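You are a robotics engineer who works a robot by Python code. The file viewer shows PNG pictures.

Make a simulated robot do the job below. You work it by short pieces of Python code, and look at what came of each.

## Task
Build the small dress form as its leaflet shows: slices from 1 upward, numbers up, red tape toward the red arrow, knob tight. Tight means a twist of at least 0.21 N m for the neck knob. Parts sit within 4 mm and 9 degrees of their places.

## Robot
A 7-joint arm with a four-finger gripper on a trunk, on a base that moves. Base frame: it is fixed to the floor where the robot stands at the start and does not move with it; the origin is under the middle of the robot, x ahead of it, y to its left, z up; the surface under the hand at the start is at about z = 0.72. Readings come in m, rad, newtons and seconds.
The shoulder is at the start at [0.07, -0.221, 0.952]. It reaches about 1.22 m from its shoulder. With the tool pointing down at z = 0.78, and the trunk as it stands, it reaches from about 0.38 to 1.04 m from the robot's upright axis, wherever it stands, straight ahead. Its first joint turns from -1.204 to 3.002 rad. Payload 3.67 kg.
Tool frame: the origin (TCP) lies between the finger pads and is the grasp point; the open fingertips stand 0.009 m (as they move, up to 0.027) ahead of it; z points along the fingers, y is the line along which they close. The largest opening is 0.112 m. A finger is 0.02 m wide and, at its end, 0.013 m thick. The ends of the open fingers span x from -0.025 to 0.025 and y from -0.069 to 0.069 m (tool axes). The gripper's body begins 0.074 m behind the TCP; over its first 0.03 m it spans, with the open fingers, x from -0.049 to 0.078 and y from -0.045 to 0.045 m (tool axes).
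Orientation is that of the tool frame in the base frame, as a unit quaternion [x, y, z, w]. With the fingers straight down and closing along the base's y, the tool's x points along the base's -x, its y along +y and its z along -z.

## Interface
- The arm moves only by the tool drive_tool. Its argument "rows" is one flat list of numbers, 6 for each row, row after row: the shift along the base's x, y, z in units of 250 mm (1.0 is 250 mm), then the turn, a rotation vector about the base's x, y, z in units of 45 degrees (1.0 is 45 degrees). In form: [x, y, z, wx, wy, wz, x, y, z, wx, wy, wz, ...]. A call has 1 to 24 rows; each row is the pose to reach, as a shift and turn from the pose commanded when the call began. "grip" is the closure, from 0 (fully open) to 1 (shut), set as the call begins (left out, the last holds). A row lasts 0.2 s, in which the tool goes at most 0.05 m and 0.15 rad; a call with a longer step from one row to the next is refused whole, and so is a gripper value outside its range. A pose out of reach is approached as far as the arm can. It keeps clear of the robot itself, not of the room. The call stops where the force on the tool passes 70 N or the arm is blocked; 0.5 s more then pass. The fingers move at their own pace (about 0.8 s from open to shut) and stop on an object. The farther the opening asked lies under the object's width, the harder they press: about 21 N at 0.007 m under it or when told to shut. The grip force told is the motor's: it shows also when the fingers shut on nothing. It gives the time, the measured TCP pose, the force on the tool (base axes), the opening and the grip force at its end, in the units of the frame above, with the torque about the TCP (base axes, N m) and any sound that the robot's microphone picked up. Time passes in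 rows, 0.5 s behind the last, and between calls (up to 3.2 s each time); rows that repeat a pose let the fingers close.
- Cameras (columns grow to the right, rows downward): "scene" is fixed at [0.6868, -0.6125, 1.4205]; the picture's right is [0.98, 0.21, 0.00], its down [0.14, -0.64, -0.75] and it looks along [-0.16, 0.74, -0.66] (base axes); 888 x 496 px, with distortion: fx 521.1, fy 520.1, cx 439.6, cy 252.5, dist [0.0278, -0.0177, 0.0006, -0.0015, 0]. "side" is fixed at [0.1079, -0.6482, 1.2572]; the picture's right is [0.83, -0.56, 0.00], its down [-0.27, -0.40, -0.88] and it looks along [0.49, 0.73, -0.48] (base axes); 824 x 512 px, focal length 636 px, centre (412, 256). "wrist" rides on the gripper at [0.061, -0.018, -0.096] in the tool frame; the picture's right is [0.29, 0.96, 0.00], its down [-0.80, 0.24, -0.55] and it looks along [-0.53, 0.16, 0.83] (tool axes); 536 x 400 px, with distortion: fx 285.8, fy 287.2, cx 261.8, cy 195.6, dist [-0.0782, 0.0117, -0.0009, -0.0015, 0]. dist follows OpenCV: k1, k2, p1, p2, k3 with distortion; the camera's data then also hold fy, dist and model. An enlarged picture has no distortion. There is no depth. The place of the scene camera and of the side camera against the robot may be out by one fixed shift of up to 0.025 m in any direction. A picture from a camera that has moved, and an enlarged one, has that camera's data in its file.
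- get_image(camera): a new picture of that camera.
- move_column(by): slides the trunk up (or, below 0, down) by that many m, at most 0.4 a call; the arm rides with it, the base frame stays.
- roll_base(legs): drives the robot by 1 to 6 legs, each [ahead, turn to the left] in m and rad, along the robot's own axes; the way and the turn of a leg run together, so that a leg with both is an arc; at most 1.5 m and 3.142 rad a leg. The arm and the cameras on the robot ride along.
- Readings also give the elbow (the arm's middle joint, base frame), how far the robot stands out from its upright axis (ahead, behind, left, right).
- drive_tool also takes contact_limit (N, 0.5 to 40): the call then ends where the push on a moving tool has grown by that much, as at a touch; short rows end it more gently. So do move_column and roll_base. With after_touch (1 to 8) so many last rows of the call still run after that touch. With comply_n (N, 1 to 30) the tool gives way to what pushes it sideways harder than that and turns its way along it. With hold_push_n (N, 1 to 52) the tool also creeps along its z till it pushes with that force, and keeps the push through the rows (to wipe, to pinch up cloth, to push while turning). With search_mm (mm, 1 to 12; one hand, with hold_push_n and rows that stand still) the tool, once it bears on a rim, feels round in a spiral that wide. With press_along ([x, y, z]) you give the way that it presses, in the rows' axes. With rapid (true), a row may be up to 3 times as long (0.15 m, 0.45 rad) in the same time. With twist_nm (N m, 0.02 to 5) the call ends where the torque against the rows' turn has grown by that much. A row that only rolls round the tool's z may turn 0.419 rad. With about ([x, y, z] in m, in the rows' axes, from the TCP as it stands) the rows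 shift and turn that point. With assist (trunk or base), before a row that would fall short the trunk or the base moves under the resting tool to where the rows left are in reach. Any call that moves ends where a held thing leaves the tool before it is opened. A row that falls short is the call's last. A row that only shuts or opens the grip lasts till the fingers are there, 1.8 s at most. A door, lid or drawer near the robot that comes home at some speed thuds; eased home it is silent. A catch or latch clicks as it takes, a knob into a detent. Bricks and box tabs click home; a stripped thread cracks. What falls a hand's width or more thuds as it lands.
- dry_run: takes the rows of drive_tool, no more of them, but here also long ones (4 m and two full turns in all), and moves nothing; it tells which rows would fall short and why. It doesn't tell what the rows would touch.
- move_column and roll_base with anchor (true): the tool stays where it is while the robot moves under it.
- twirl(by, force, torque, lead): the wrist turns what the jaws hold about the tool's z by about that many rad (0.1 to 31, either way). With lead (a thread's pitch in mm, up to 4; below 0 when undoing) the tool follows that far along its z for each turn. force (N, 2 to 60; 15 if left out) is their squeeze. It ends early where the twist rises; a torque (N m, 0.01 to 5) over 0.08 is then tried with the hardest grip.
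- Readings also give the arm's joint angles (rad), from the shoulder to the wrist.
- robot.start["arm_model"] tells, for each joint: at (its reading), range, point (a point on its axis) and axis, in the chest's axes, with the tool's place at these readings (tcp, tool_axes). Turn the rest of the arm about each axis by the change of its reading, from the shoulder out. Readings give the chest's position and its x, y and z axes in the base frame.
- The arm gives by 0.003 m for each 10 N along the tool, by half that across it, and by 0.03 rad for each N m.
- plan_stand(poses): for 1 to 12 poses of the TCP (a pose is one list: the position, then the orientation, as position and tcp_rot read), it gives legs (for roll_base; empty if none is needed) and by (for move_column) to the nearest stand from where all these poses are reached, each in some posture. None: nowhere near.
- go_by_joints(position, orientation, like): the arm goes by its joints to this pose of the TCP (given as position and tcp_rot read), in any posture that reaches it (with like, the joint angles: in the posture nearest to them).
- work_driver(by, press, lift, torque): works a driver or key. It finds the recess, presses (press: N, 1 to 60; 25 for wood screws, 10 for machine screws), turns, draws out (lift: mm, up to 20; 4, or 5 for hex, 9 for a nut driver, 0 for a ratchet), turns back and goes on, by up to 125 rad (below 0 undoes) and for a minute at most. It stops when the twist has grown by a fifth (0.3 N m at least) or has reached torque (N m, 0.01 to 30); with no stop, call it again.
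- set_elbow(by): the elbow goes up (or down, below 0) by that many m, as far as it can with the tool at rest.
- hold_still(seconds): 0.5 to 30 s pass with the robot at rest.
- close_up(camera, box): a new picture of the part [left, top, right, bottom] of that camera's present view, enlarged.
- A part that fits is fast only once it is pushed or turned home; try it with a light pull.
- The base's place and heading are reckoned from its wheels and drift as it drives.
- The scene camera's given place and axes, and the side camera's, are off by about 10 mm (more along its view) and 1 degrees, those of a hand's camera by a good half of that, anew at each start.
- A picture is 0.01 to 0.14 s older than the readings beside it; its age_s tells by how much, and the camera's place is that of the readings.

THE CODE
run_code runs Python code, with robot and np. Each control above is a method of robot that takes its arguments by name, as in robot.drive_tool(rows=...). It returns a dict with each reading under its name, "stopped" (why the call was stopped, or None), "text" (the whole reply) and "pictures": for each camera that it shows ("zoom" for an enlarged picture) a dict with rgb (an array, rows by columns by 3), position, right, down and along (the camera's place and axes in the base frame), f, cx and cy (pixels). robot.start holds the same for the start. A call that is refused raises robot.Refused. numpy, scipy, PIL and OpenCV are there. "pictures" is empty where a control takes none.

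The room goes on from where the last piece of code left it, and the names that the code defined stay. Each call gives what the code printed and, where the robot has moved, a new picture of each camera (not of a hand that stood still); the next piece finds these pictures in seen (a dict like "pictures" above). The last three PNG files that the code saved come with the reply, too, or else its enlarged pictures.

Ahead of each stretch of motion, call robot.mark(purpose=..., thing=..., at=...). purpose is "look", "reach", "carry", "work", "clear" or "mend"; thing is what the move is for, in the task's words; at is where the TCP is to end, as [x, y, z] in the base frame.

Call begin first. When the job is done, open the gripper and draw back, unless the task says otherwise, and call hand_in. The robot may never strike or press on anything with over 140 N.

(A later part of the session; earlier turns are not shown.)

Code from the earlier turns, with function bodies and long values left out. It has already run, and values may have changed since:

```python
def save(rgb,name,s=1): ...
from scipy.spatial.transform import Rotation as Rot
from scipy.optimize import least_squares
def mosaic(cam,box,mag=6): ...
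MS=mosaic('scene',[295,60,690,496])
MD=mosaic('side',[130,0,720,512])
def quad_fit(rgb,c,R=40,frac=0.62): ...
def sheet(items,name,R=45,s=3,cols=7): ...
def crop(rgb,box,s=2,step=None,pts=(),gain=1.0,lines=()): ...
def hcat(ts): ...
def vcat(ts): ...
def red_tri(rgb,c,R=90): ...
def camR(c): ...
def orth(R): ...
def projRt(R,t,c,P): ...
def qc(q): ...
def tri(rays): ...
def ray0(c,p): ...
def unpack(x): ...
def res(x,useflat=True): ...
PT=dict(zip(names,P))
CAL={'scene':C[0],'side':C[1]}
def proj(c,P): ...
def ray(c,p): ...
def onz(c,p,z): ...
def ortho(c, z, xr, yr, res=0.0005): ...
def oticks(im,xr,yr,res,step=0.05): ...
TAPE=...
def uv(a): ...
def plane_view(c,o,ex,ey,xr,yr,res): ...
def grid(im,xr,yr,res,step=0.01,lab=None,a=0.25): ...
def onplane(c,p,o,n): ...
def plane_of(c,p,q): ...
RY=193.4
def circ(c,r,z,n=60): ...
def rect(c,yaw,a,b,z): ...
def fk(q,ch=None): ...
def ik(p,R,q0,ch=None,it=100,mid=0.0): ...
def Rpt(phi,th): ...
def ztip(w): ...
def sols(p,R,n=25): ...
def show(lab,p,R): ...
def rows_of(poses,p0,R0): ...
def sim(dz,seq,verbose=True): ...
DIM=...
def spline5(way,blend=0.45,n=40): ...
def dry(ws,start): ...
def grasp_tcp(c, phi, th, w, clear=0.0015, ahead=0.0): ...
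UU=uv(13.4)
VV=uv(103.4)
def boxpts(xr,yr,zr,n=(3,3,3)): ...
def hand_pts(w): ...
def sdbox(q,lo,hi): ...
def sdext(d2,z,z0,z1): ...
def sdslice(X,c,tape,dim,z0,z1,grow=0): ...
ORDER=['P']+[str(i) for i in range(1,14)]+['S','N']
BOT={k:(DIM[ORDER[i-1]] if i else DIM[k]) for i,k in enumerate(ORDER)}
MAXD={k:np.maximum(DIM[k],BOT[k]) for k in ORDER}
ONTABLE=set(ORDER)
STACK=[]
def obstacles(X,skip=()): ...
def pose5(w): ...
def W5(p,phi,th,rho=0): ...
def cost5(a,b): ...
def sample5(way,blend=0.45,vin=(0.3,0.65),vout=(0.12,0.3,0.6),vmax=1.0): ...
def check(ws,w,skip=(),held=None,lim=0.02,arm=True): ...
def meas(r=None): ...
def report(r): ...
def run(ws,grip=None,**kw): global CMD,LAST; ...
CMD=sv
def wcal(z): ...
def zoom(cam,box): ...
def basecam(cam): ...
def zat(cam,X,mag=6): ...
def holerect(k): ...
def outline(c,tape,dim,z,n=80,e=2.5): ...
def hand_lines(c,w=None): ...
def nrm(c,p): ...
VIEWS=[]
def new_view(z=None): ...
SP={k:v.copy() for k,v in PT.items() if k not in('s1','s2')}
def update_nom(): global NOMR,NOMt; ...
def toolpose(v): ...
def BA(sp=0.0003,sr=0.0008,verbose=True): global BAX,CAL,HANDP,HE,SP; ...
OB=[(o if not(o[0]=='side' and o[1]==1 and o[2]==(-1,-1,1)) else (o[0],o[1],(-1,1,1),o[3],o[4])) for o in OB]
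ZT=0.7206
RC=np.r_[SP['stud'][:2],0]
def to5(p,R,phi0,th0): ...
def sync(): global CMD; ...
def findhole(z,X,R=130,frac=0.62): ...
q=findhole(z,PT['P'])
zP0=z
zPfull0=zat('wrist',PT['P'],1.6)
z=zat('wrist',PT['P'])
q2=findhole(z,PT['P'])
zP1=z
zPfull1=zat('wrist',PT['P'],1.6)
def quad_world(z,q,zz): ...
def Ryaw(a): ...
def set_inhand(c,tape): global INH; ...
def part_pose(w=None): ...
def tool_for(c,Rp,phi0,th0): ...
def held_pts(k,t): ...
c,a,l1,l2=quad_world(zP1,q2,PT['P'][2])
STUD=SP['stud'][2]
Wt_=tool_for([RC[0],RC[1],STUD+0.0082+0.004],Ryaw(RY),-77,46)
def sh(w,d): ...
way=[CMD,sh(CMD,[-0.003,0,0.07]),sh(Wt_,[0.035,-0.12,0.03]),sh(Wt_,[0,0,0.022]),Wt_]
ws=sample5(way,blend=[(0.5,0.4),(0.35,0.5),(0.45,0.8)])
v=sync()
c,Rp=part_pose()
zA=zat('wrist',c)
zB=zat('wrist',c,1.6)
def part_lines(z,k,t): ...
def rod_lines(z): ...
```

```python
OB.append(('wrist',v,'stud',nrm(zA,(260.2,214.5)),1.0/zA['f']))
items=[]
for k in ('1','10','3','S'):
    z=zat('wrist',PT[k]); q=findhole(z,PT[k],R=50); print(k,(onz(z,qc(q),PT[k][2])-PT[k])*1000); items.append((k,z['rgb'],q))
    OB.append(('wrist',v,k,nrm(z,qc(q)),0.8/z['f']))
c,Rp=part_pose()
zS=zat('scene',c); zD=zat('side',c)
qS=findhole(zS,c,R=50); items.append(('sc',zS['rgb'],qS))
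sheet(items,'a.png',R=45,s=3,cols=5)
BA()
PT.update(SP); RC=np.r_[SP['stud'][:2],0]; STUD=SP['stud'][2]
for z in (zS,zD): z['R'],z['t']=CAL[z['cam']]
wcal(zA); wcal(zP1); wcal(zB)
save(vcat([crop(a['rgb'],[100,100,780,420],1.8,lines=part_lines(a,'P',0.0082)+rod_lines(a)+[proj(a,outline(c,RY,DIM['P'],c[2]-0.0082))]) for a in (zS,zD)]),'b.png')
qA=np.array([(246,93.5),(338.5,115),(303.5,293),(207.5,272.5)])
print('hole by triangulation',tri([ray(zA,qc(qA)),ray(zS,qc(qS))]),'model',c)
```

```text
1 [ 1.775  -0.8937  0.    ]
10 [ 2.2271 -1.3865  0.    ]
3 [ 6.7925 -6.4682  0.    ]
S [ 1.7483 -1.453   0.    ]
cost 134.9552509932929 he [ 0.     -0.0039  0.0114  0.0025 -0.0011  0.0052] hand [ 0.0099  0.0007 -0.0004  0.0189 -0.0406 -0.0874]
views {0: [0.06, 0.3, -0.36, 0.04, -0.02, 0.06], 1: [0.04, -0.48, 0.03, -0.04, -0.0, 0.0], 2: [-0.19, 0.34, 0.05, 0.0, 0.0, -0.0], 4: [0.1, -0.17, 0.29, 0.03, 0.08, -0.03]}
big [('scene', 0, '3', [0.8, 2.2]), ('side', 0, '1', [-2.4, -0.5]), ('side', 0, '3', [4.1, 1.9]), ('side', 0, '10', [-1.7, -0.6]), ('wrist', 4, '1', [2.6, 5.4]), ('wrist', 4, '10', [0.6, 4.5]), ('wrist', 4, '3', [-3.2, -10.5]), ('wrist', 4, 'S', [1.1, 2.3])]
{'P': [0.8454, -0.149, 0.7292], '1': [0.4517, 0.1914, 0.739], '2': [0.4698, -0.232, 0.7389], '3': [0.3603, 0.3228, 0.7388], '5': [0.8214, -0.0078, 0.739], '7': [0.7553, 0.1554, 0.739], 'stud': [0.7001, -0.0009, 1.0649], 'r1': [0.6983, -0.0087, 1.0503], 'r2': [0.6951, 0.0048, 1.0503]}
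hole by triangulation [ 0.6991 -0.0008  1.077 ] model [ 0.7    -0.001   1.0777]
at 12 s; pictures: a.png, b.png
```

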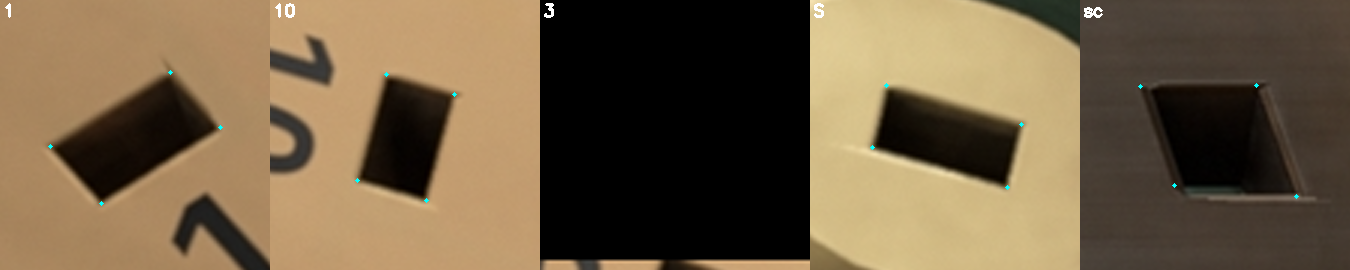

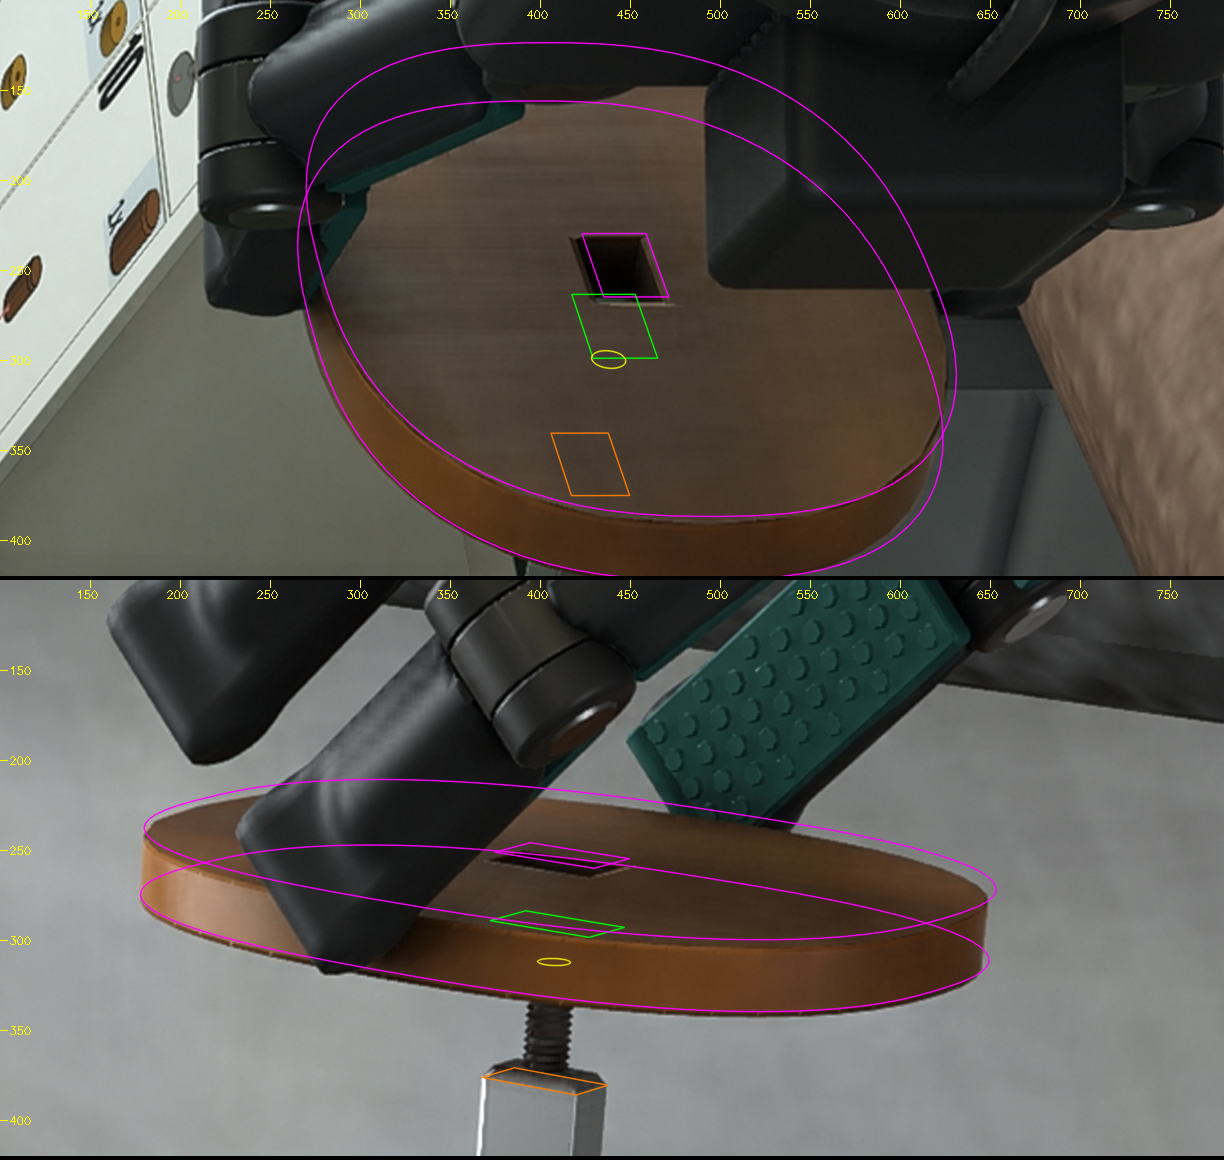

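```python
OB=[o for o in OB if not(o[0]=='wrist' and o[1]==4 and o[2]=='3')]
SP['h4']=c.copy()
OB+=[('wrist',4,'h4',nrm(zA,qc(qA)),1/zA['f']),('scene',4,'h4',nrm(zS,qc(qS)),1.2/zS['f']),('side',4,'h4',nrm(zD,(410.5,259.3)),1.2/zD['f'])]
BA()
PT.update(SP); RC=np.r_[SP['stud'][:2],0]; STUD=SP['stud'][2]
for z in (zS,zD): z['R'],z['t']=CAL[z['cam']]
wcal(zA); wcal(zP1); wcal(zB)
print(SP['h4'],SP['stud'])
st=onz(zA,(260.2,214.5),STUD); hh=quad_world(zA,qA,SP['h4'][2]-0.0003); print('stud',st,'hole',hh)
e=onz(zA,(290,169.5),1.0505)-onz(zA,(266,286),1.0505); print('rod yaw',np.degrees(np.arctan2(e[1],e[0])))
cb=onz(zA,(322.7,131.5),SP['h4'][2]-0.0078); ct=onz(zA,(338.5,115),SP['h4'][2]-0.0003); print('bottom corner - top corner',(cb-ct)*1000)
print('rod corner',(onz(zA,(290,169.5),1.0505)-st)@np.c_[UU,VV]*1000)
```

```text
cost 20.42396051970243 he [-0.0004 -0.0022  0.009   0.0022 -0.0012  0.0053] hand [ 0.0099  0.0007 -0.0004  0.0189 -0.0406 -0.0876]
views {0: [0.06, 0.26, -0.21, 0.03, 0.0, 0.0], 1: [0.12, -0.52, 0.12, -0.04, 0.0, -0.01], 2: [-0.05, 0.32, 0.05, 0.0, 0.0, 0.0], 4: [-0.13, -0.06, 0.03, 0.02, 0.02, 0.03]}
big [('scene', 4, 'h4', [1.9, 1.2])]
{'P': [0.8456, -0.149, 0.7292], '1': [0.4515, 0.1911, 0.739], '2': [0.4698, -0.2324, 0.739], '3': [0.3594, 0.3233, 0.739], '5': [0.8213, -0.0079, 0.739], '7': [0.7551, 0.1555, 0.739], 'stud': [0.7, -0.0009, 1.0651], 'r1': [0.6984, -0.0086, 1.0505], 'r2': [0.6951, 0.0048, 1.0505]}
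[ 0.6994 -0.0008  1.0769] [ 0.7    -0.0009  1.0651]
stud [ 0.7001 -0.0009  1.0651] hole (array([ 0.6995, -0.0008,  1.0766]), np.float64(-76.69415975241854), np.float64(14.72080040323649), np.float64(7.754214309983232))
rod yaw 103.21126090205281
bottom corner - top corner [ 0.0268 -0.0733 -7.5   ]
rod corner [3.524  7.0366]
at 12 s; pictures: none, as the robot has not moved
```

```python
b1=tri([ray(MS,(1402.5,1525)),ray(MD,(2235,1527))]); b2=tri([ray(MS,(1395.5,1488)),ray(MD,(2190.5,1509))]); print(b1,b2,b1-SP['r1'],b2-SP['r2'])
RY=193.25
set_inhand(hh[0]+[0,0,0.0003],193.3)
d=np.r_[(st-hh[0])[:2],0]
w0=CMD.copy()
ws=[sh(w0,d+[0,0,-dz]) for dz in (0.001,0.003,0.006,0.010,0.013,0.0155,0.018,0.021,0.025,0.03,0.035)]
r=run(ws,contact_limit=4); print(r['text'])
v=sync()
```

```text
[ 0.6985 -0.0084  0.7712] [0.6953 0.0051 0.7713] [ 0.0002  0.0002 -0.2793] [ 0.0002  0.0003 -0.2792]
t 14.9 stop None pos [0.6997 0.0023 1.0674] dpos mm [-0.1  0.6 -1.1] drot deg [-0.07 -0.1   0.16] F [-0.1, 0.2, -1.0] T [0.02, 0.01, 0.02] w 0.0721 gf 20.9 q [2.721, 0.155, 0.291, 1.684, 0.6, -1.171, 1.292] elbow [0.3111, -0.2941, 1.4083] chest [0.0004, -0.0002, 0.9516]
time_s: 14.9
position: [0.6997, 0.0023, 1.0674]
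tcp_rot: [0.573, 0.721, 0.244, -0.304]
force: [-0.1, 0.2, -1.0]
torque: [0.02, 0.01, 0.02]
width: 0.0721
gripper_force: 20.9
joint angles: [2.721, 0.155, 0.291, 1.684, 0.6, -1.171, 1.292]
elbow: [0.3111, -0.2941, 1.4083]
joints allow a turn about the tool's z of: [1.92, -5.411]
trunk travel left (down, up): [-0.4, 0.44]
robot x, y, heading: [-0.0027, -0.0005, 0.001]
stands out: [0.791, 0.28, 0.3, 0.369]
chest position: [0.0004, -0.0002, 0.9516]
chest axes: [[1.0, 0.0, -0.0001], [0.0, 1.0, 0.0003], [0.0001, -0.0003, 1.0]]
sync v5 [  0.699    0.0021   1.0689 -77.0619  46.0609   0.1027] d [-0.8   0.4   0.43  0.14  0.08 -0.01]
at 15 s; pictures: scene, wrist, side
```

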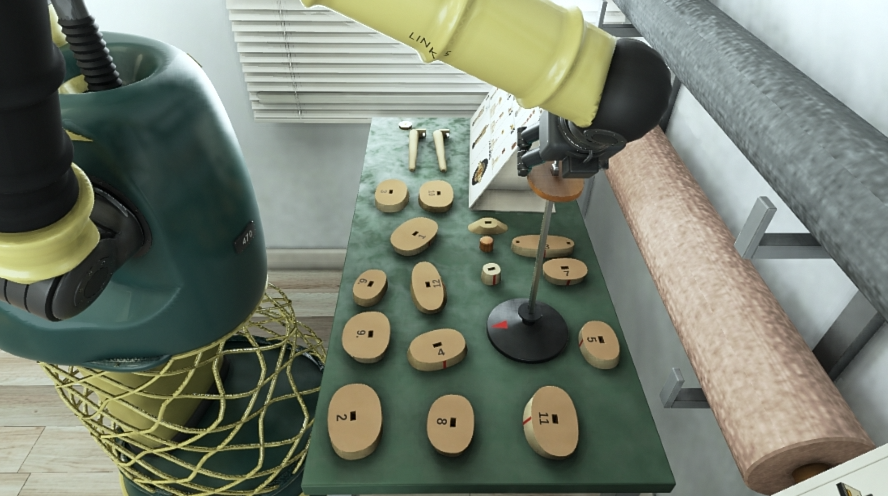

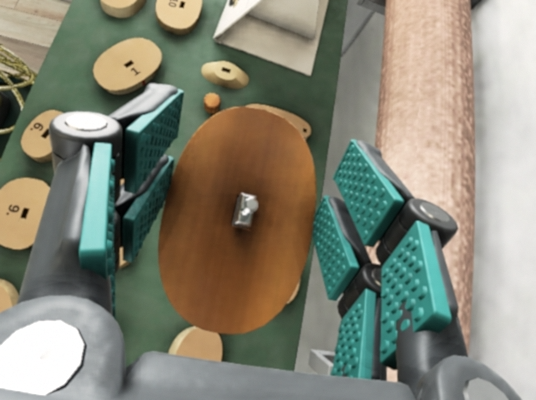

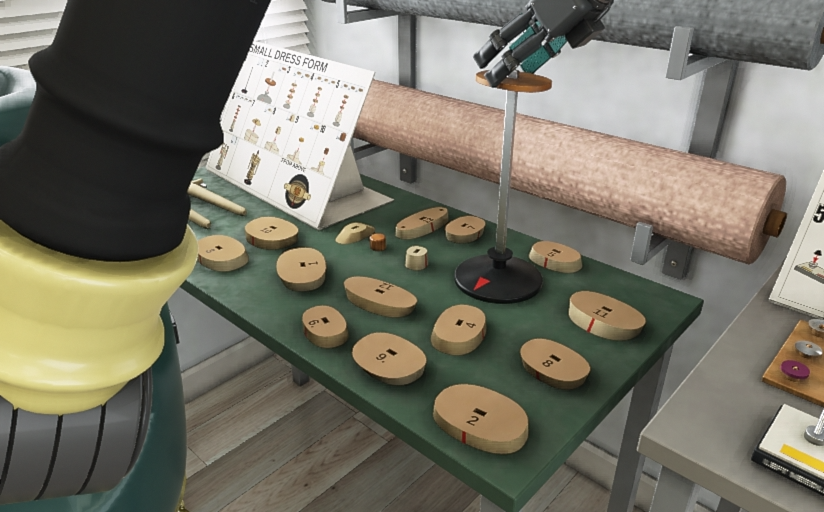

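```python
c,Rp=part_pose(); zA2=zat('wrist',c); 
im1=crop(zA2['rgb'],[150,40,400,330],2.2,lines=part_lines(zA2,'P',0.008)+rod_lines(zA2))
SEAT=0.7712; TH={k:0.018 for k in ORDER}; TH['P']=0.008
dz=(SP['h4'][2]-0.035)-TH['P']-SEAT-0.0004
Wd=sh(CMD,[0,0,-dz]); print(dz)
ws=sample5([CMD,Wd],vmax=0.45,vin=(0.25,0.5,0.8),vout=(0.06,0.15,0.35,0.7)); check(ws,0.072,lim=0.03)
r=run(ws); v=sync()
c,Rp=part_pose(); zA3=zat('wrist',c,3); zD=zat('side',c)
save(hcat([im1,crop(zA3['rgb'],[0,0,536,400],1.4,lines=part_lines(zA3,'P',0.008))]),'a.png')
save(crop(zD['rgb'],[100,100,780,512],1.8,gain=1.5,lines=[proj(zD,rect(RC,RY,0.007,0.0035,0.81)),proj(zD,circ(RC,0.07,ZT))]),'b.png')
```

```text
0.2622716163703827
rows 17 | rod 10mm(camera@7.2), stand 16mm(finger@17.0) | q [ 2.38  0.26  0.37  1.83  0.52 -0.78  1.07]
t 18.4 stop None pos [0.6985 0.0025 0.807 ] dpos mm [-0.5  0.4  0.3] drot deg [-0.15 -0.13  0.03] F [0.0, 0.2, -0.2] T [-0.04, 0.0, 0.01] w 0.0721 gf 20.9 q [2.403, 0.194, 0.309, 1.833, 0.637, -0.822, 0.981] elbow [0.4428, -0.3113, 1.3081] chest [0.0004, -0.0002, 0.9517]
sync v6 [  0.699    0.0024   0.8064 -77.1266  46.0022   0.0605] d [-0.01  0.29 -0.29 -0.06 -0.06 -0.04]
at 18 s; pictures: scene, wrist, side, a.png, b.png
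```

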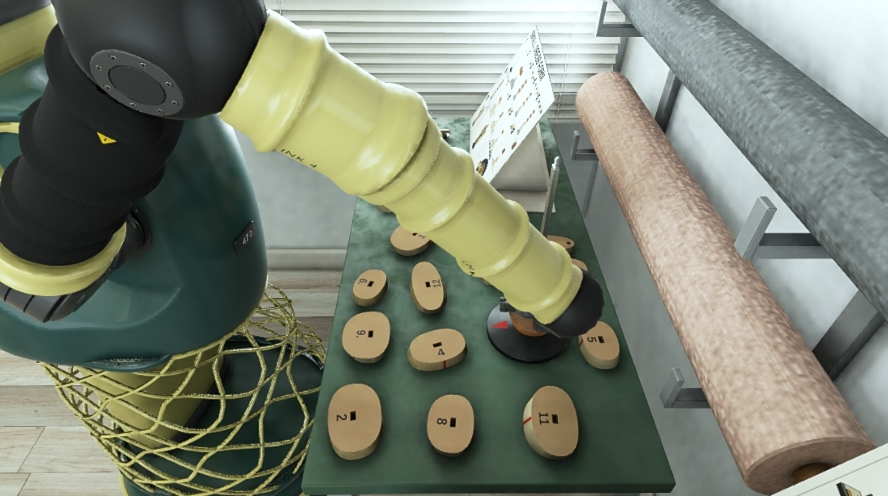

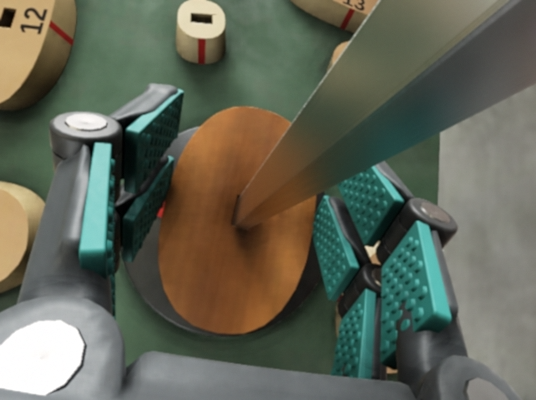

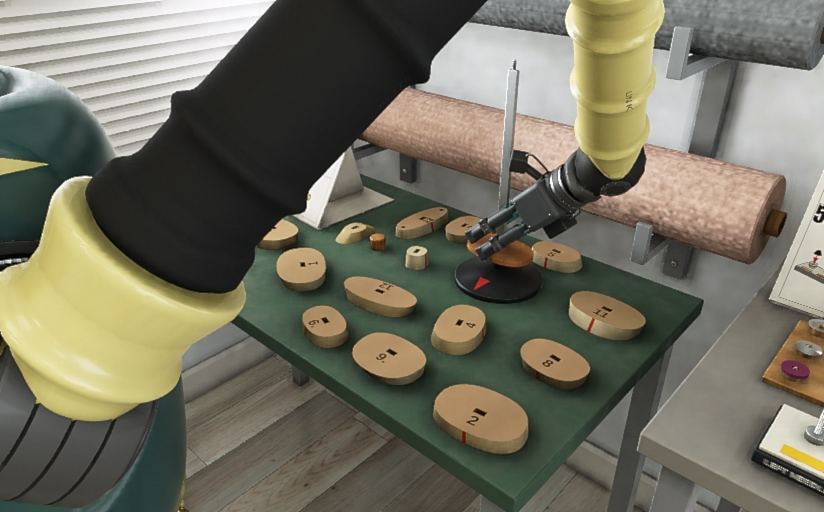

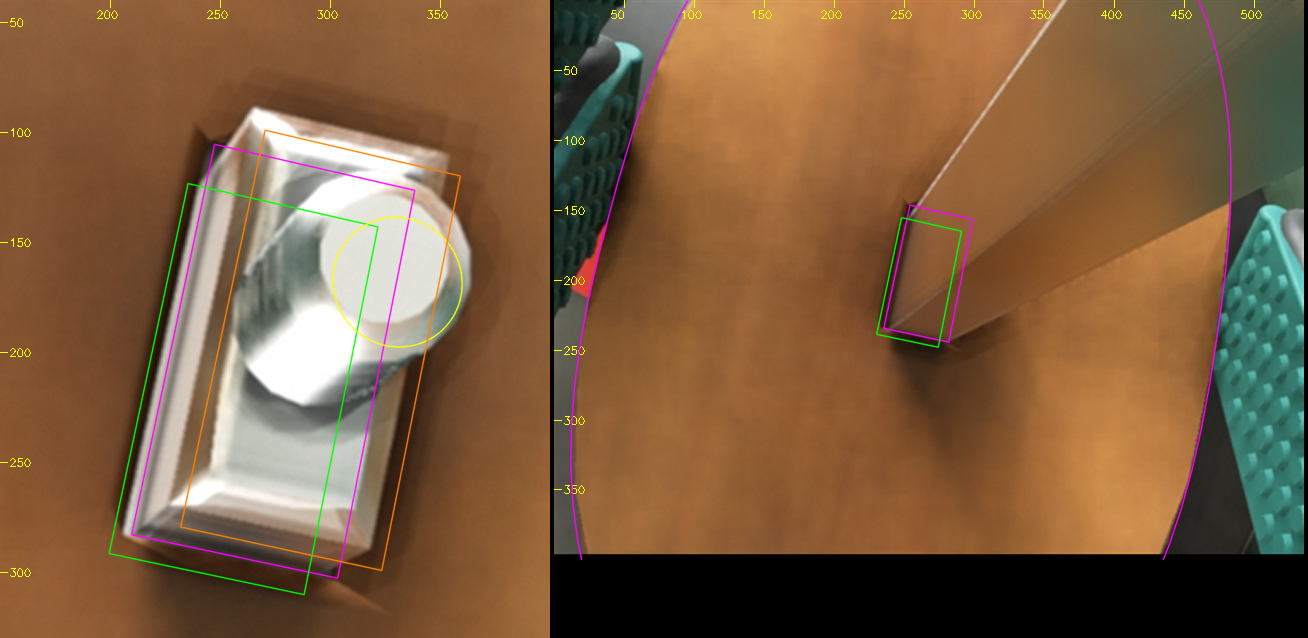

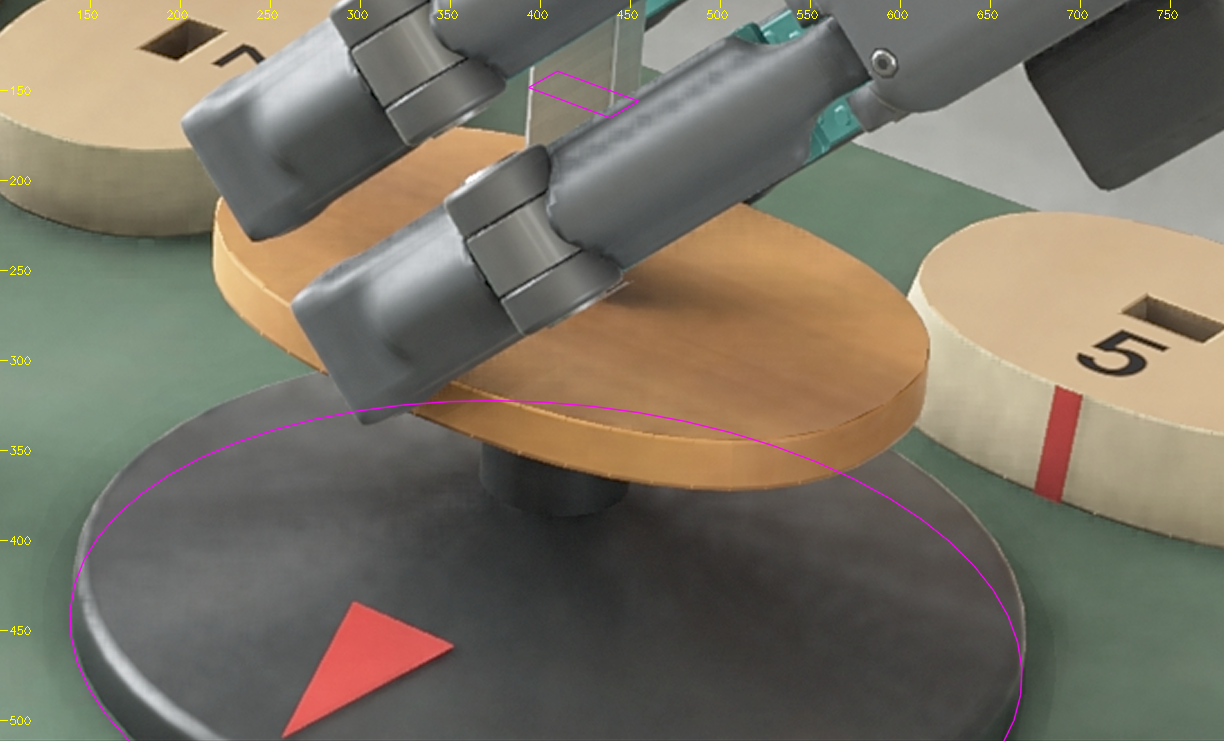

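```python
ZT=0.721; STACK.append(('P',SEAT,SEAT+0.008))
OB.append(('wrist',5,'stud',nrm(zA2,(324.5,157.5)),1.0/zA2['f']))
def gw(w): return float(np.clip(1-w/0.1122,0,1))
def plan_grasp(k,phi,th,clear=0.0012):
    f,b=MAXD[k][1]/1000,MAXD[k][2]/1000
    c=PT[k]+uv(TAPE[k])*(f-b)/2
    return W5(grasp_tcp(c,phi,th,f+b,clear),phi,th),f+b
G,wk=plan_grasp('1',67.5,46); print(G,wk)
h=uv(-77)
way=[CMD,sh(CMD,h*0.10+[0,0,0.04]),W5([0.53,-0.10,0.89],-35,25),W5([0.45,0.08,0.88],30,25),sh(G,[-0.003,-0.008,0.05]),G]
ws=sample5(way,blend=[(0.4,0.5),0.5,0.5,(0.5,0.6)],vin=(0.15,0.6),vout=(0.15,0.45)); check(ws,wk+0.014,lim=0.03)
print(dry(ws,pose5(CMD)))
```

```text
[ 0.4484  0.1904  0.7552 67.5    46.      0.    ] 0.07719999999999999
rows 24 | table 4mm(finger@24.0), on 1 7mm(finger@22.8), stack P 10mm(finger@0.2), rod 12mm(camera@0.2), stand 26mm(finger@0.2) | q [ 2.21 -0.33  0.96  1.71 -0.6  -1.58  0.26]
every row is in reach
at 18 s; pictures: scene, wrist, side
```

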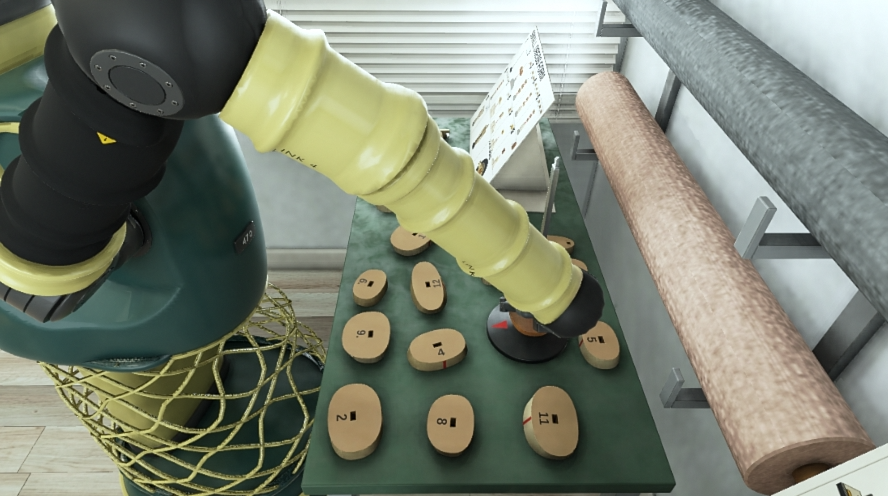

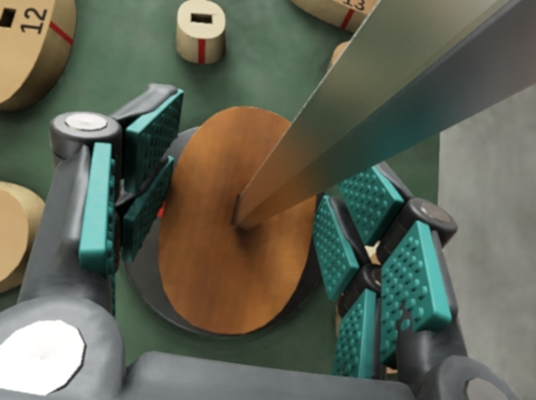

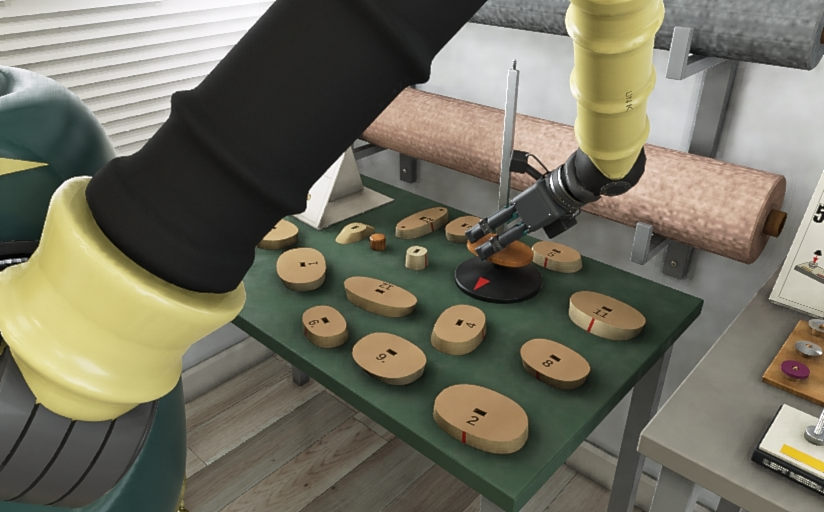

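```python
robot.mark(purpose='clear',thing='base plate',at=[float(x) for x in CMD[:3]])
r=run([CMD],grip=gw(wk+0.014))
assert r['width']>wk+0.01
robot.mark(purpose='reach',thing='slice 1',at=[float(x) for x in G[:3]])
r=run(ws)
def look_at_grasp(k,add=True):
    v=new_view(); print('cam-cmd',np.round((toolpose(VIEWS[v])[0]-CMD[:3])*1000,1))
    z=zat('wrist',PT[k]); q=findhole(z,PT[k]); c,a,l1,l2=quad_world(z,q,PT[k][2])
    print('hole-map mm',np.round((c-PT[k])*1000,2),'yaw err %.2f'%((a-TAPE[k]+180)%180-90),'size %.2f %.2f'%(l1,l2))
    if add: OB.append(('wrist',v,k,nrm(z,qc(q)),1.5/z['f']))
    return z,q
z,q=look_at_grasp('1')
zb=zat('wrist',PT['1'],1.3)
save(hcat([crop(z['rgb'],[0,0,536,400],1.1,pts=q),crop(zb['rgb'],[0,0,536,400],1.4,lines=[proj(zb,outline(PT['1'],TAPE['1'],DIM['1'],PT['1'][2]))])]),'a.png')
```

```text
t 18.9 stop None pos [0.6987 0.0023 0.8068] dpos mm [-0.3 -0.1  0.4] drot deg [ 0.16 -0.03  0.05] F [-0.2, -0.1, 0.2] T [-0.01, 0.02, 0.01] w 0.0908 gf 0.1 q [2.403, 0.194, 0.309, 1.831, 0.637, -0.822, 0.981] elbow [0.44, -0.312, 1.3083] chest [0.0005, -0.0002, 0.9518]
t 24.2 stop None pos [0.4496 0.1896 0.7546] dpos mm [ 1.2 -0.8 -0.6] drot deg [ 0.13  0.07 -0.03] F [-0.2, 0.0, 0.2] T [-0.02, 0.02, -0.01] w 0.0908 gf 0.2 q [2.149, -0.29, 1.007, 1.707, -0.66, -1.621, 0.316] elbow [0.4922, -0.0403, 1.2013] chest [0.0005, -0.0001, 0.9519]
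cam-cmd [ 2.6 -1.2 -0.3]
hole-map mm [1.38 0.26 0.  ] yaw err -0.02 size 14.63 7.99
at 24 s; pictures: scene, wrist, side, a.png
```

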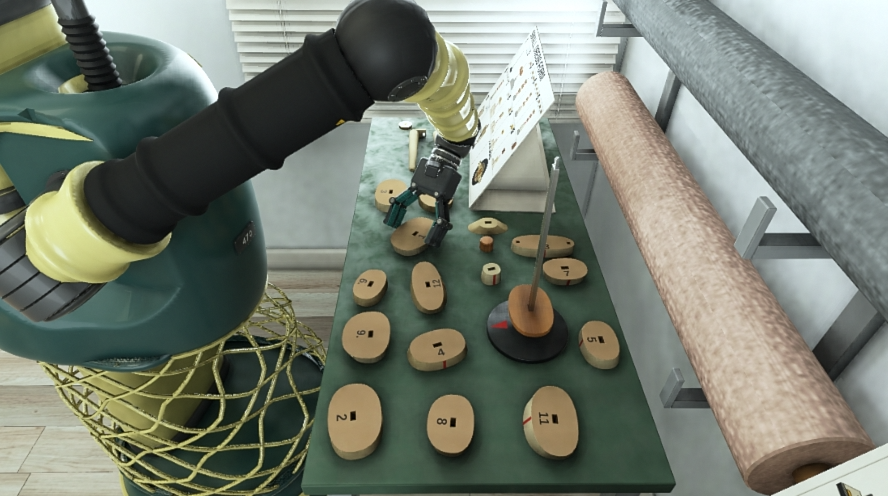

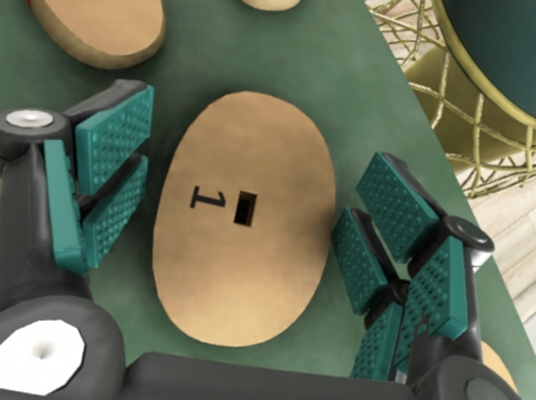

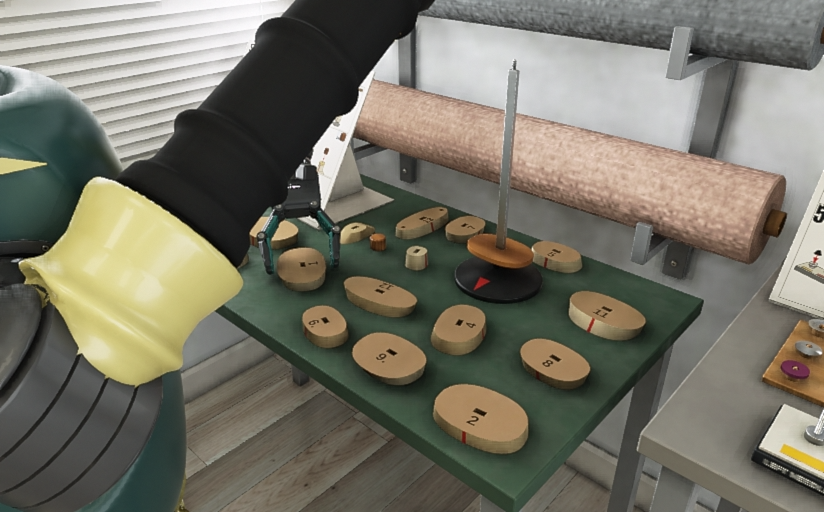

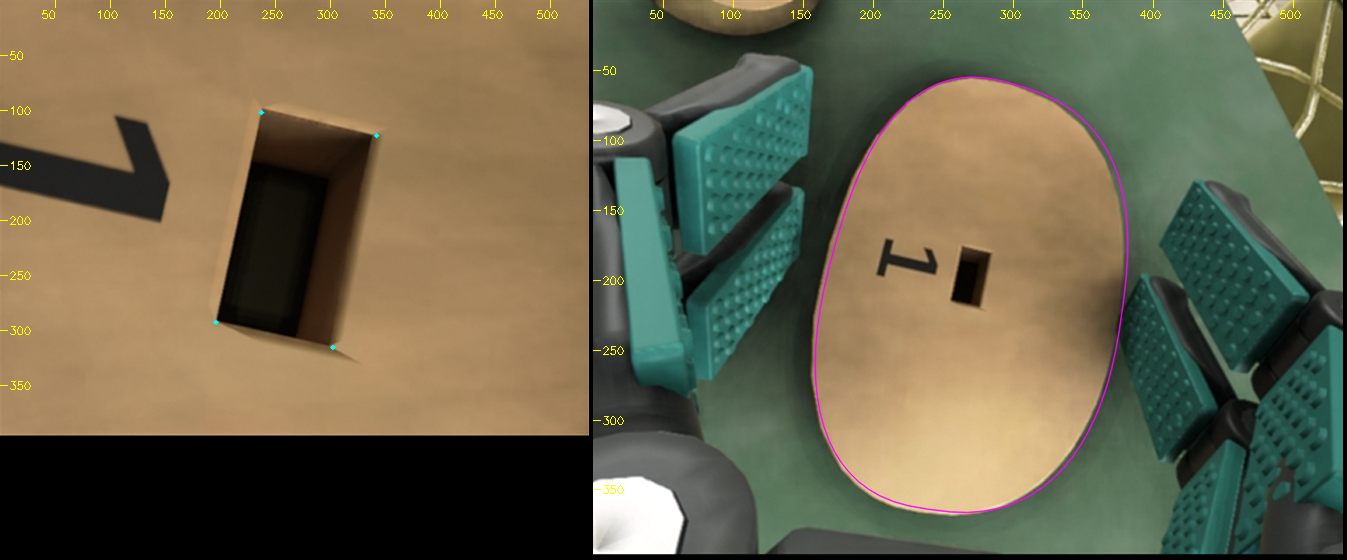

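```python
r=run([CMD],grip=gw(wk-0.012))
# rebuild the commanded pose without my re-syncs
ds={3:(-0.21,0.4,0.54,-0.01,0.01,-0.01),4:(-0.46,-0.6,0.11,-0.32,-0.13,0.16),5:(-0.8,0.4,0.43,0.14,0.08,-0.01),6:(-0.01,0.29,-0.29,-0.06,-0.06,-0.04)}
SC=np.array([1e-3]*3+[1]*3)
new_view()
for i,vw in enumerate(VIEWS):
    c_=vw['cmd'].copy()
    if i==2: c_=np.array([0.8452,-0.1465,0.7541,-78.5523,46.0933,-0.0287])
    for j,d_ in ds.items():
        if j<i: c_=c_-np.array(d_)*SC
    vw['cmd2']=c_
    pc,Rc=pose5(c_); pt,Rt=toolpose(vw)
    print(i,'cam-cmd',np.round((pt-pc)*1000,1),np.round(np.degrees(Rot.from_matrix(Rt@Rc.T).as_rotvec()),2),'read-cmd',np.round((vw['p']-pc)*1000,1),np.round(np.degrees(Rot.from_matrix(vw['R']@Rc.T).as_rotvec()),2))
_tp=toolpose
BA(sp=0.0005,sr=0.001)
toolpose=lambda vw: pose5(vw['cmd2'])
BA(sp=0.0005,sr=0.001)
toolpose=_tp
```

```text
t 24.7 stop None pos [0.4497 0.1905 0.7568] dpos mm [1.3 0.1 1.6] drot deg [ 0.13  0.07 -0.03] F [0.7, 0.2, 0.0] T [0.03, -0.01, 0.0] w 0.077 gf 20.1 q [2.149, -0.29, 1.007, 1.709, -0.658, -1.621, 0.316] elbow [0.4942, -0.0441, 1.205] chest [0.0005, 0.0001, 0.9519]
0 cam-cmd [ 0.3 -1.2 -0.1] [ 0.07 -0.1   0.05] read-cmd [0. 0. 0.] [0. 0. 0.]
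1 cam-cmd [ 0.6  0.  -0.1] [ 0.15 -0.05  0.07] read-cmd [ 1.4 -0.8 -0.4] [0.1  0.03 0.08]
2 cam-cmd [-0.2  0.2 -0.2] [-0.02 -0.08  0.02] read-cmd [-2.2  0.4  0.2] [ 0.01 -0.02 -0.07]
3 cam-cmd [-0.1  0.6  0.3] [-0.01 -0.05  0.03] read-cmd [-2.   0.8  0.7] [ 0.01 -0.02 -0.07]
4 cam-cmd [-0.6 -0.2  0.5] [-0.13 -0.23 -0.31] read-cmd [-0.6  0.5  0.1] [ 0.02 -0.22 -0.24]
5 cam-cmd [-1.5  0.2  1.2] [-0.02 -0.17 -0.18] read-cmd [-0.8  0.4 -0.5] [-0.16 -0.28 -0.17]
6 cam-cmd [-1.5  0.5  0.8] [-0.07 -0.12 -0.25] read-cmd [-1.9  0.6  1.4] [-0.16 -0.28 -0.16]
7 cam-cmd [ 1.1 -0.7  0.5] [ 0.28  0.08 -0.36] read-cmd [-0.3 -0.3  0.2] [ 0.26  0.12 -0.28]
8 cam-cmd [0.3 0.2 1.6] [ 0.22  0.09 -0.38] read-cmd [-0.2  0.6  2.4] [ 0.26  0.12 -0.28]
cost 19.509232246305828 he [-0.0006 -0.0022  0.0089  0.0025 -0.0012  0.0058] hand [ 0.0099  0.0006 -0.0002  0.0189 -0.0407 -0.0873]
views {0: [0.28, 0.33, -0.33, 0.02, 0.0, -0.01], 1: [0.02, -0.46, 0.21, -0.03, -0.0, -0.02], 2: [-0.14, 0.46, 0.07, 0.0, 0.0, -0.0], 4: [-0.22, 0.01, 0.0, 0.02, 0.0, 0.02], 5: [0.57, -0.38, -0.04, -0.0, -0.0, 0.0], 7: [-0.5, 0.03, 0.08, 0.0, 0.0, 0.0]}
big [('scene', 4, 'h4', [1.8, 1.2])]
{'P': [0.8458, -0.1486, 0.729], '1': [0.452, 0.1913, 0.7387], '2': [0.4702, -0.2319, 0.7387], '3': [0.36, 0.3235, 0.7387], '5': [0.8216, -0.0075, 0.7387], '7': [0.7554, 0.1558, 0.7387], 'stud': [0.7002, -0.0006, 1.0647], 'r1': [0.6986, -0.0082, 1.05], 'r2': [0.6954, 0.0052, 1.05]}
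cost 21.438791216318684 he [-0.0025  0.0005  0.008   0.0021 -0.0019  0.0057] hand [ 0.01    0.0009  0.0003  0.0189 -0.0408 -0.087 ]
views {0: [0.45, -0.21, -0.23, -0.05, -0.02, -0.0], 1: [0.67, -0.47, 0.27, 0.03, 0.0, 0.02], 2: [-0.13, 0.53, 0.09, 0.0, 0.0, -0.0], 4: [-0.29, 0.01, -0.19, 0.0, -0.04, -0.06], 5: [-0.35, 0.17, 0.01, 0.0, 0.0, -0.0], 7: [-0.35, -0.02, 0.06, -0.0, 0.0, 0.0]}
big [('scene', 4, 'h4', [2.1, 1.1])]
{'P': [0.8456, -0.1484, 0.7288], '1': [0.4513, 0.1915, 0.7384], '2': [0.4701, -0.232, 0.7384], '3': [0.359, 0.3236, 0.7384], '5': [0.8213, -0.0071, 0.7384], '7': [0.7549, 0.1562, 0.7384], 'stud': [0.7002, -0.0001, 1.0645], 'r1': [0.6985, -0.0079, 1.0499], 'r2': [0.6952, 0.0055, 1.0498]}
at 25 s; pictures: scene, wrist, side
```

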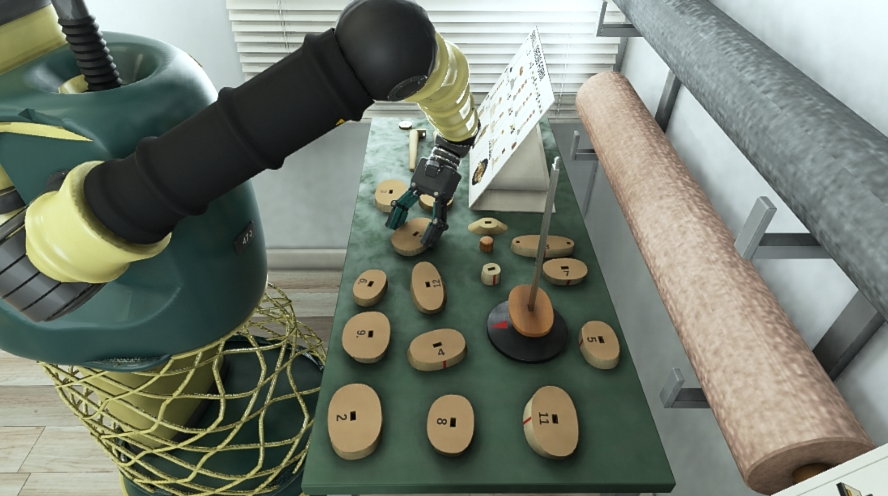

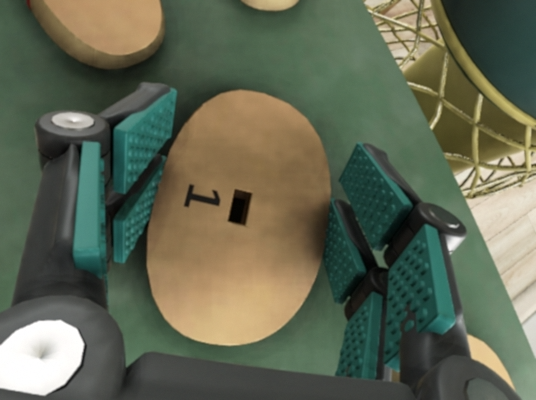

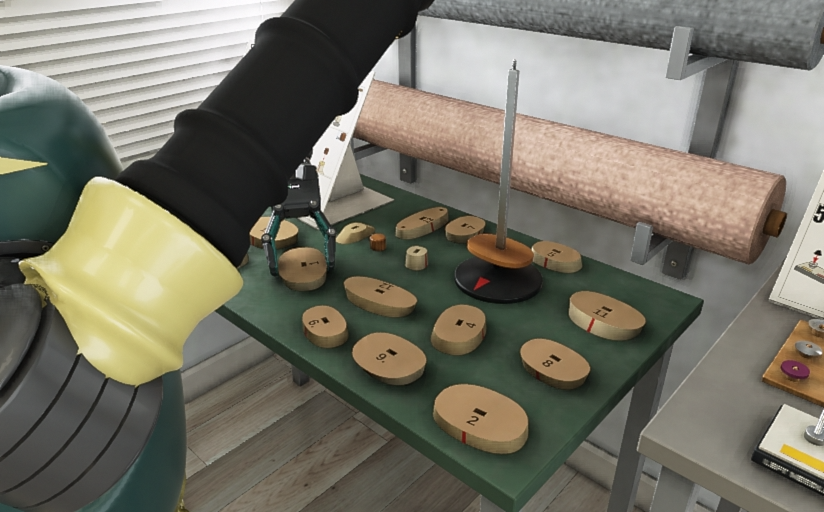

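```python
BA(sp=0.0005,sr=0.001,verbose=False); PT.update(SP); RC=np.r_[SP['stud'][:2],0]; STUD=SP['stud'][2]
CMD=VIEWS[-1]['cmd2'].copy(); print(CMD)
def campose_tool():
    v=new_view(); return toolpose(VIEWS[v])
def measure_inhand(k):
    global INH
    p,R=campose_tool()
    z=zat('wrist',PT[k]); q=findhole(z,PT[k],R=150)
    zz=PT[k][2]+0.5*(p[2]-CMD[2])   # split the pose noise
    c,a,l1,l2=quad_world(z,q,zz); tape=TAPE[k]+((a-TAPE[k]+180)%180-90)
    INH=(R.T@(c-p),R.T@Ryaw(tape)); print('in hand',INH[0],'tape %.2f size %.2f %.2f'%(tape,l1,l2))
    return z,q
def hover(k,phi,th,gap=0.004):
    return tool_for([RC[0],RC[1],STUD+TH[k]+gap],Ryaw(RY),phi,th)
zg,qg=measure_inhand('1'); ONTABLE.discard('1')
Wh=hover('1',-77,46); print(Wh)
way=[CMD,sh(CMD,[0,-0.01,0.07]),W5([0.50,0.08,1.08],5,46),W5(Wh[:3]+[-0.05,0.0,0.04],-60,46),sh(Wh,[0,0,0.018]),Wh]
ws=sample5(way,blend=[(0.5,0.4),0.5,0.5,(0.5,0.8)],vin=(0.3,0.7),vout=(0.12,0.4)); check(ws,wk,held=held_pts('1',0.018),lim=0.04)
print(dry(ws,pose5(CMD)))
```

```text
[ 0.4499  0.1899  0.7544 67.75   46.1    -0.1   ]
in hand [-0.0136 -0.0031  0.0098] tape 337.59 size 14.71 7.97
[  0.7027   0.0025   1.1032 -76.9568  45.9356   0.0778]
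rows 22 | table 2mm(held@0.2), rod 4mm(held@22.0), on 12 36mm(finger@0.2), on 3 40mm(knuckle@0.2) | q [ 2.61  0.41  0.63  1.64  0.19 -1.1   1.65]
every row is in reach
at 25 s; pictures: scene, wrist, side, 175_zoom.png
```

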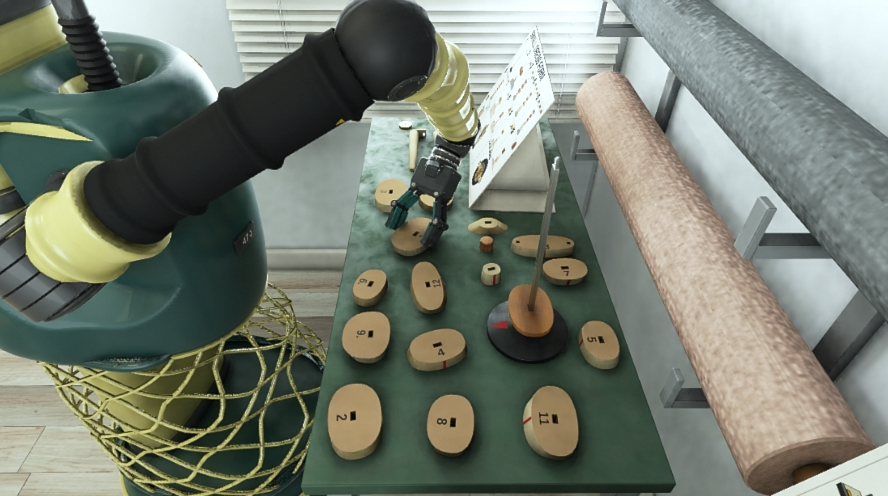

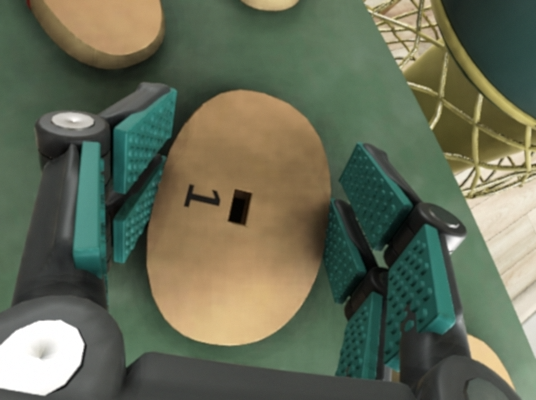

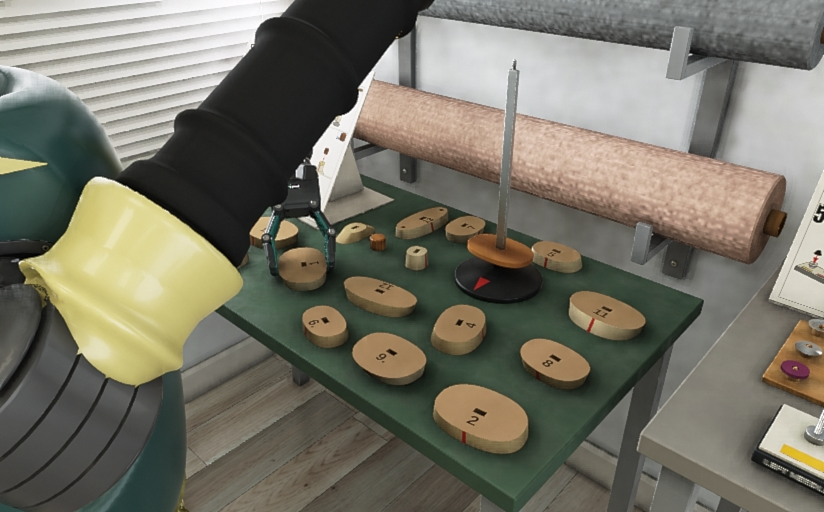

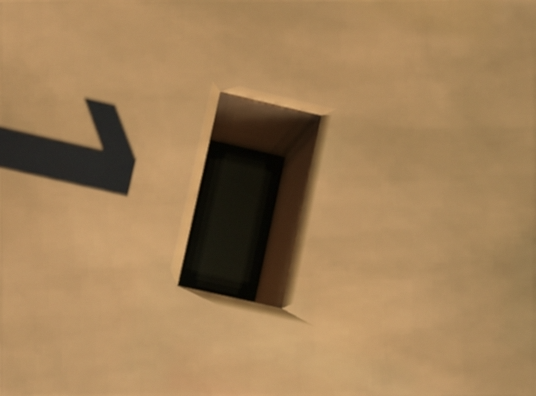

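```python
def seat_z(): return STACK[-1][2]
def carry_mark(k,name):
    c,_=part_pose(Wh); robot.mark(purpose='carry',thing=name,at=[float(Wh[0]),float(Wh[1]),float(Wh[2]-(c[2]-TH[k]-seat_z()))])
def part_lines(z,k,t,pose=None):
    p,R=pose or campose_tool(); c,Rp=p+R@INH[0],R@INH[1]; T=lambda L: proj(z,L@Rp.T+c)
    return [T(rect([0,0],0,0.0073,0.0038,0)),(T(rect([0,0],0,0.0073,0.0038,-t+0.0015)),(0,255,0)),T(outline(np.zeros(3),0,DIM[k],0))]
def look_hover(k):
    global zA,zD,zS,qA,HV
    p,R=campose_tool(); c=p+R@INH[0]; HV=(p,R)
    print('cam-cmd',np.round((p-CMD[:3])*1000,1))
    zA=zat('wrist',c); zD=zat('side',c-[0,0,0.01]); zS=zat('scene',c)
    u=proj(zA,c)[0]
    A=crop(zA['rgb'],[u[0]-95,u[1]-125,u[0]+95,u[1]+125],3.2,gain=1.3,lines=part_lines(zA,k,TH[k],HV)[:2]+rod_lines(zA))
    ex=lambda a:[(proj(a,outline(np.zeros(3),0,BOT[k],-TH[k])@(R@INH[1]).T+c),(0,255,0))]
    B=crop(zD['rgb'],[130,120,700,400],1.3,gain=1.3,lines=part_lines(zD,k,TH[k],HV)[::2]+ex(zD)+rod_lines(zD)[1:],step=50)
    Cc=crop(zS['rgb'],[160,90,730,420],1.3,gain=1.5,lines=part_lines(zS,k,TH[k],HV)[::2],step=50)
    save(hcat([A,vcat([B,Cc])]),'a.png')
carry_mark('1','slice 1')
r=run(ws); look_hover('1')
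```

```text
t 29.7 stop None pos [0.7019 0.0028 1.1047] dpos mm [-0.8  0.3  1.5] drot deg [-0.31  0.1  -0.06] F [-0.7, 0.1, -0.5] T [0.04, -0.02, 0.0] w 0.0768 gf 21.1 q [2.674, 0.311, 0.489, 1.634, 0.358, -1.14, 1.522] elbow [0.3234, -0.3638, 1.3834] chest [0.0005, -0.0002, 0.9514]
cam-cmd [0.1 1.1 0.6]
at 30 s; pictures: scene, wrist, side, a.png
```

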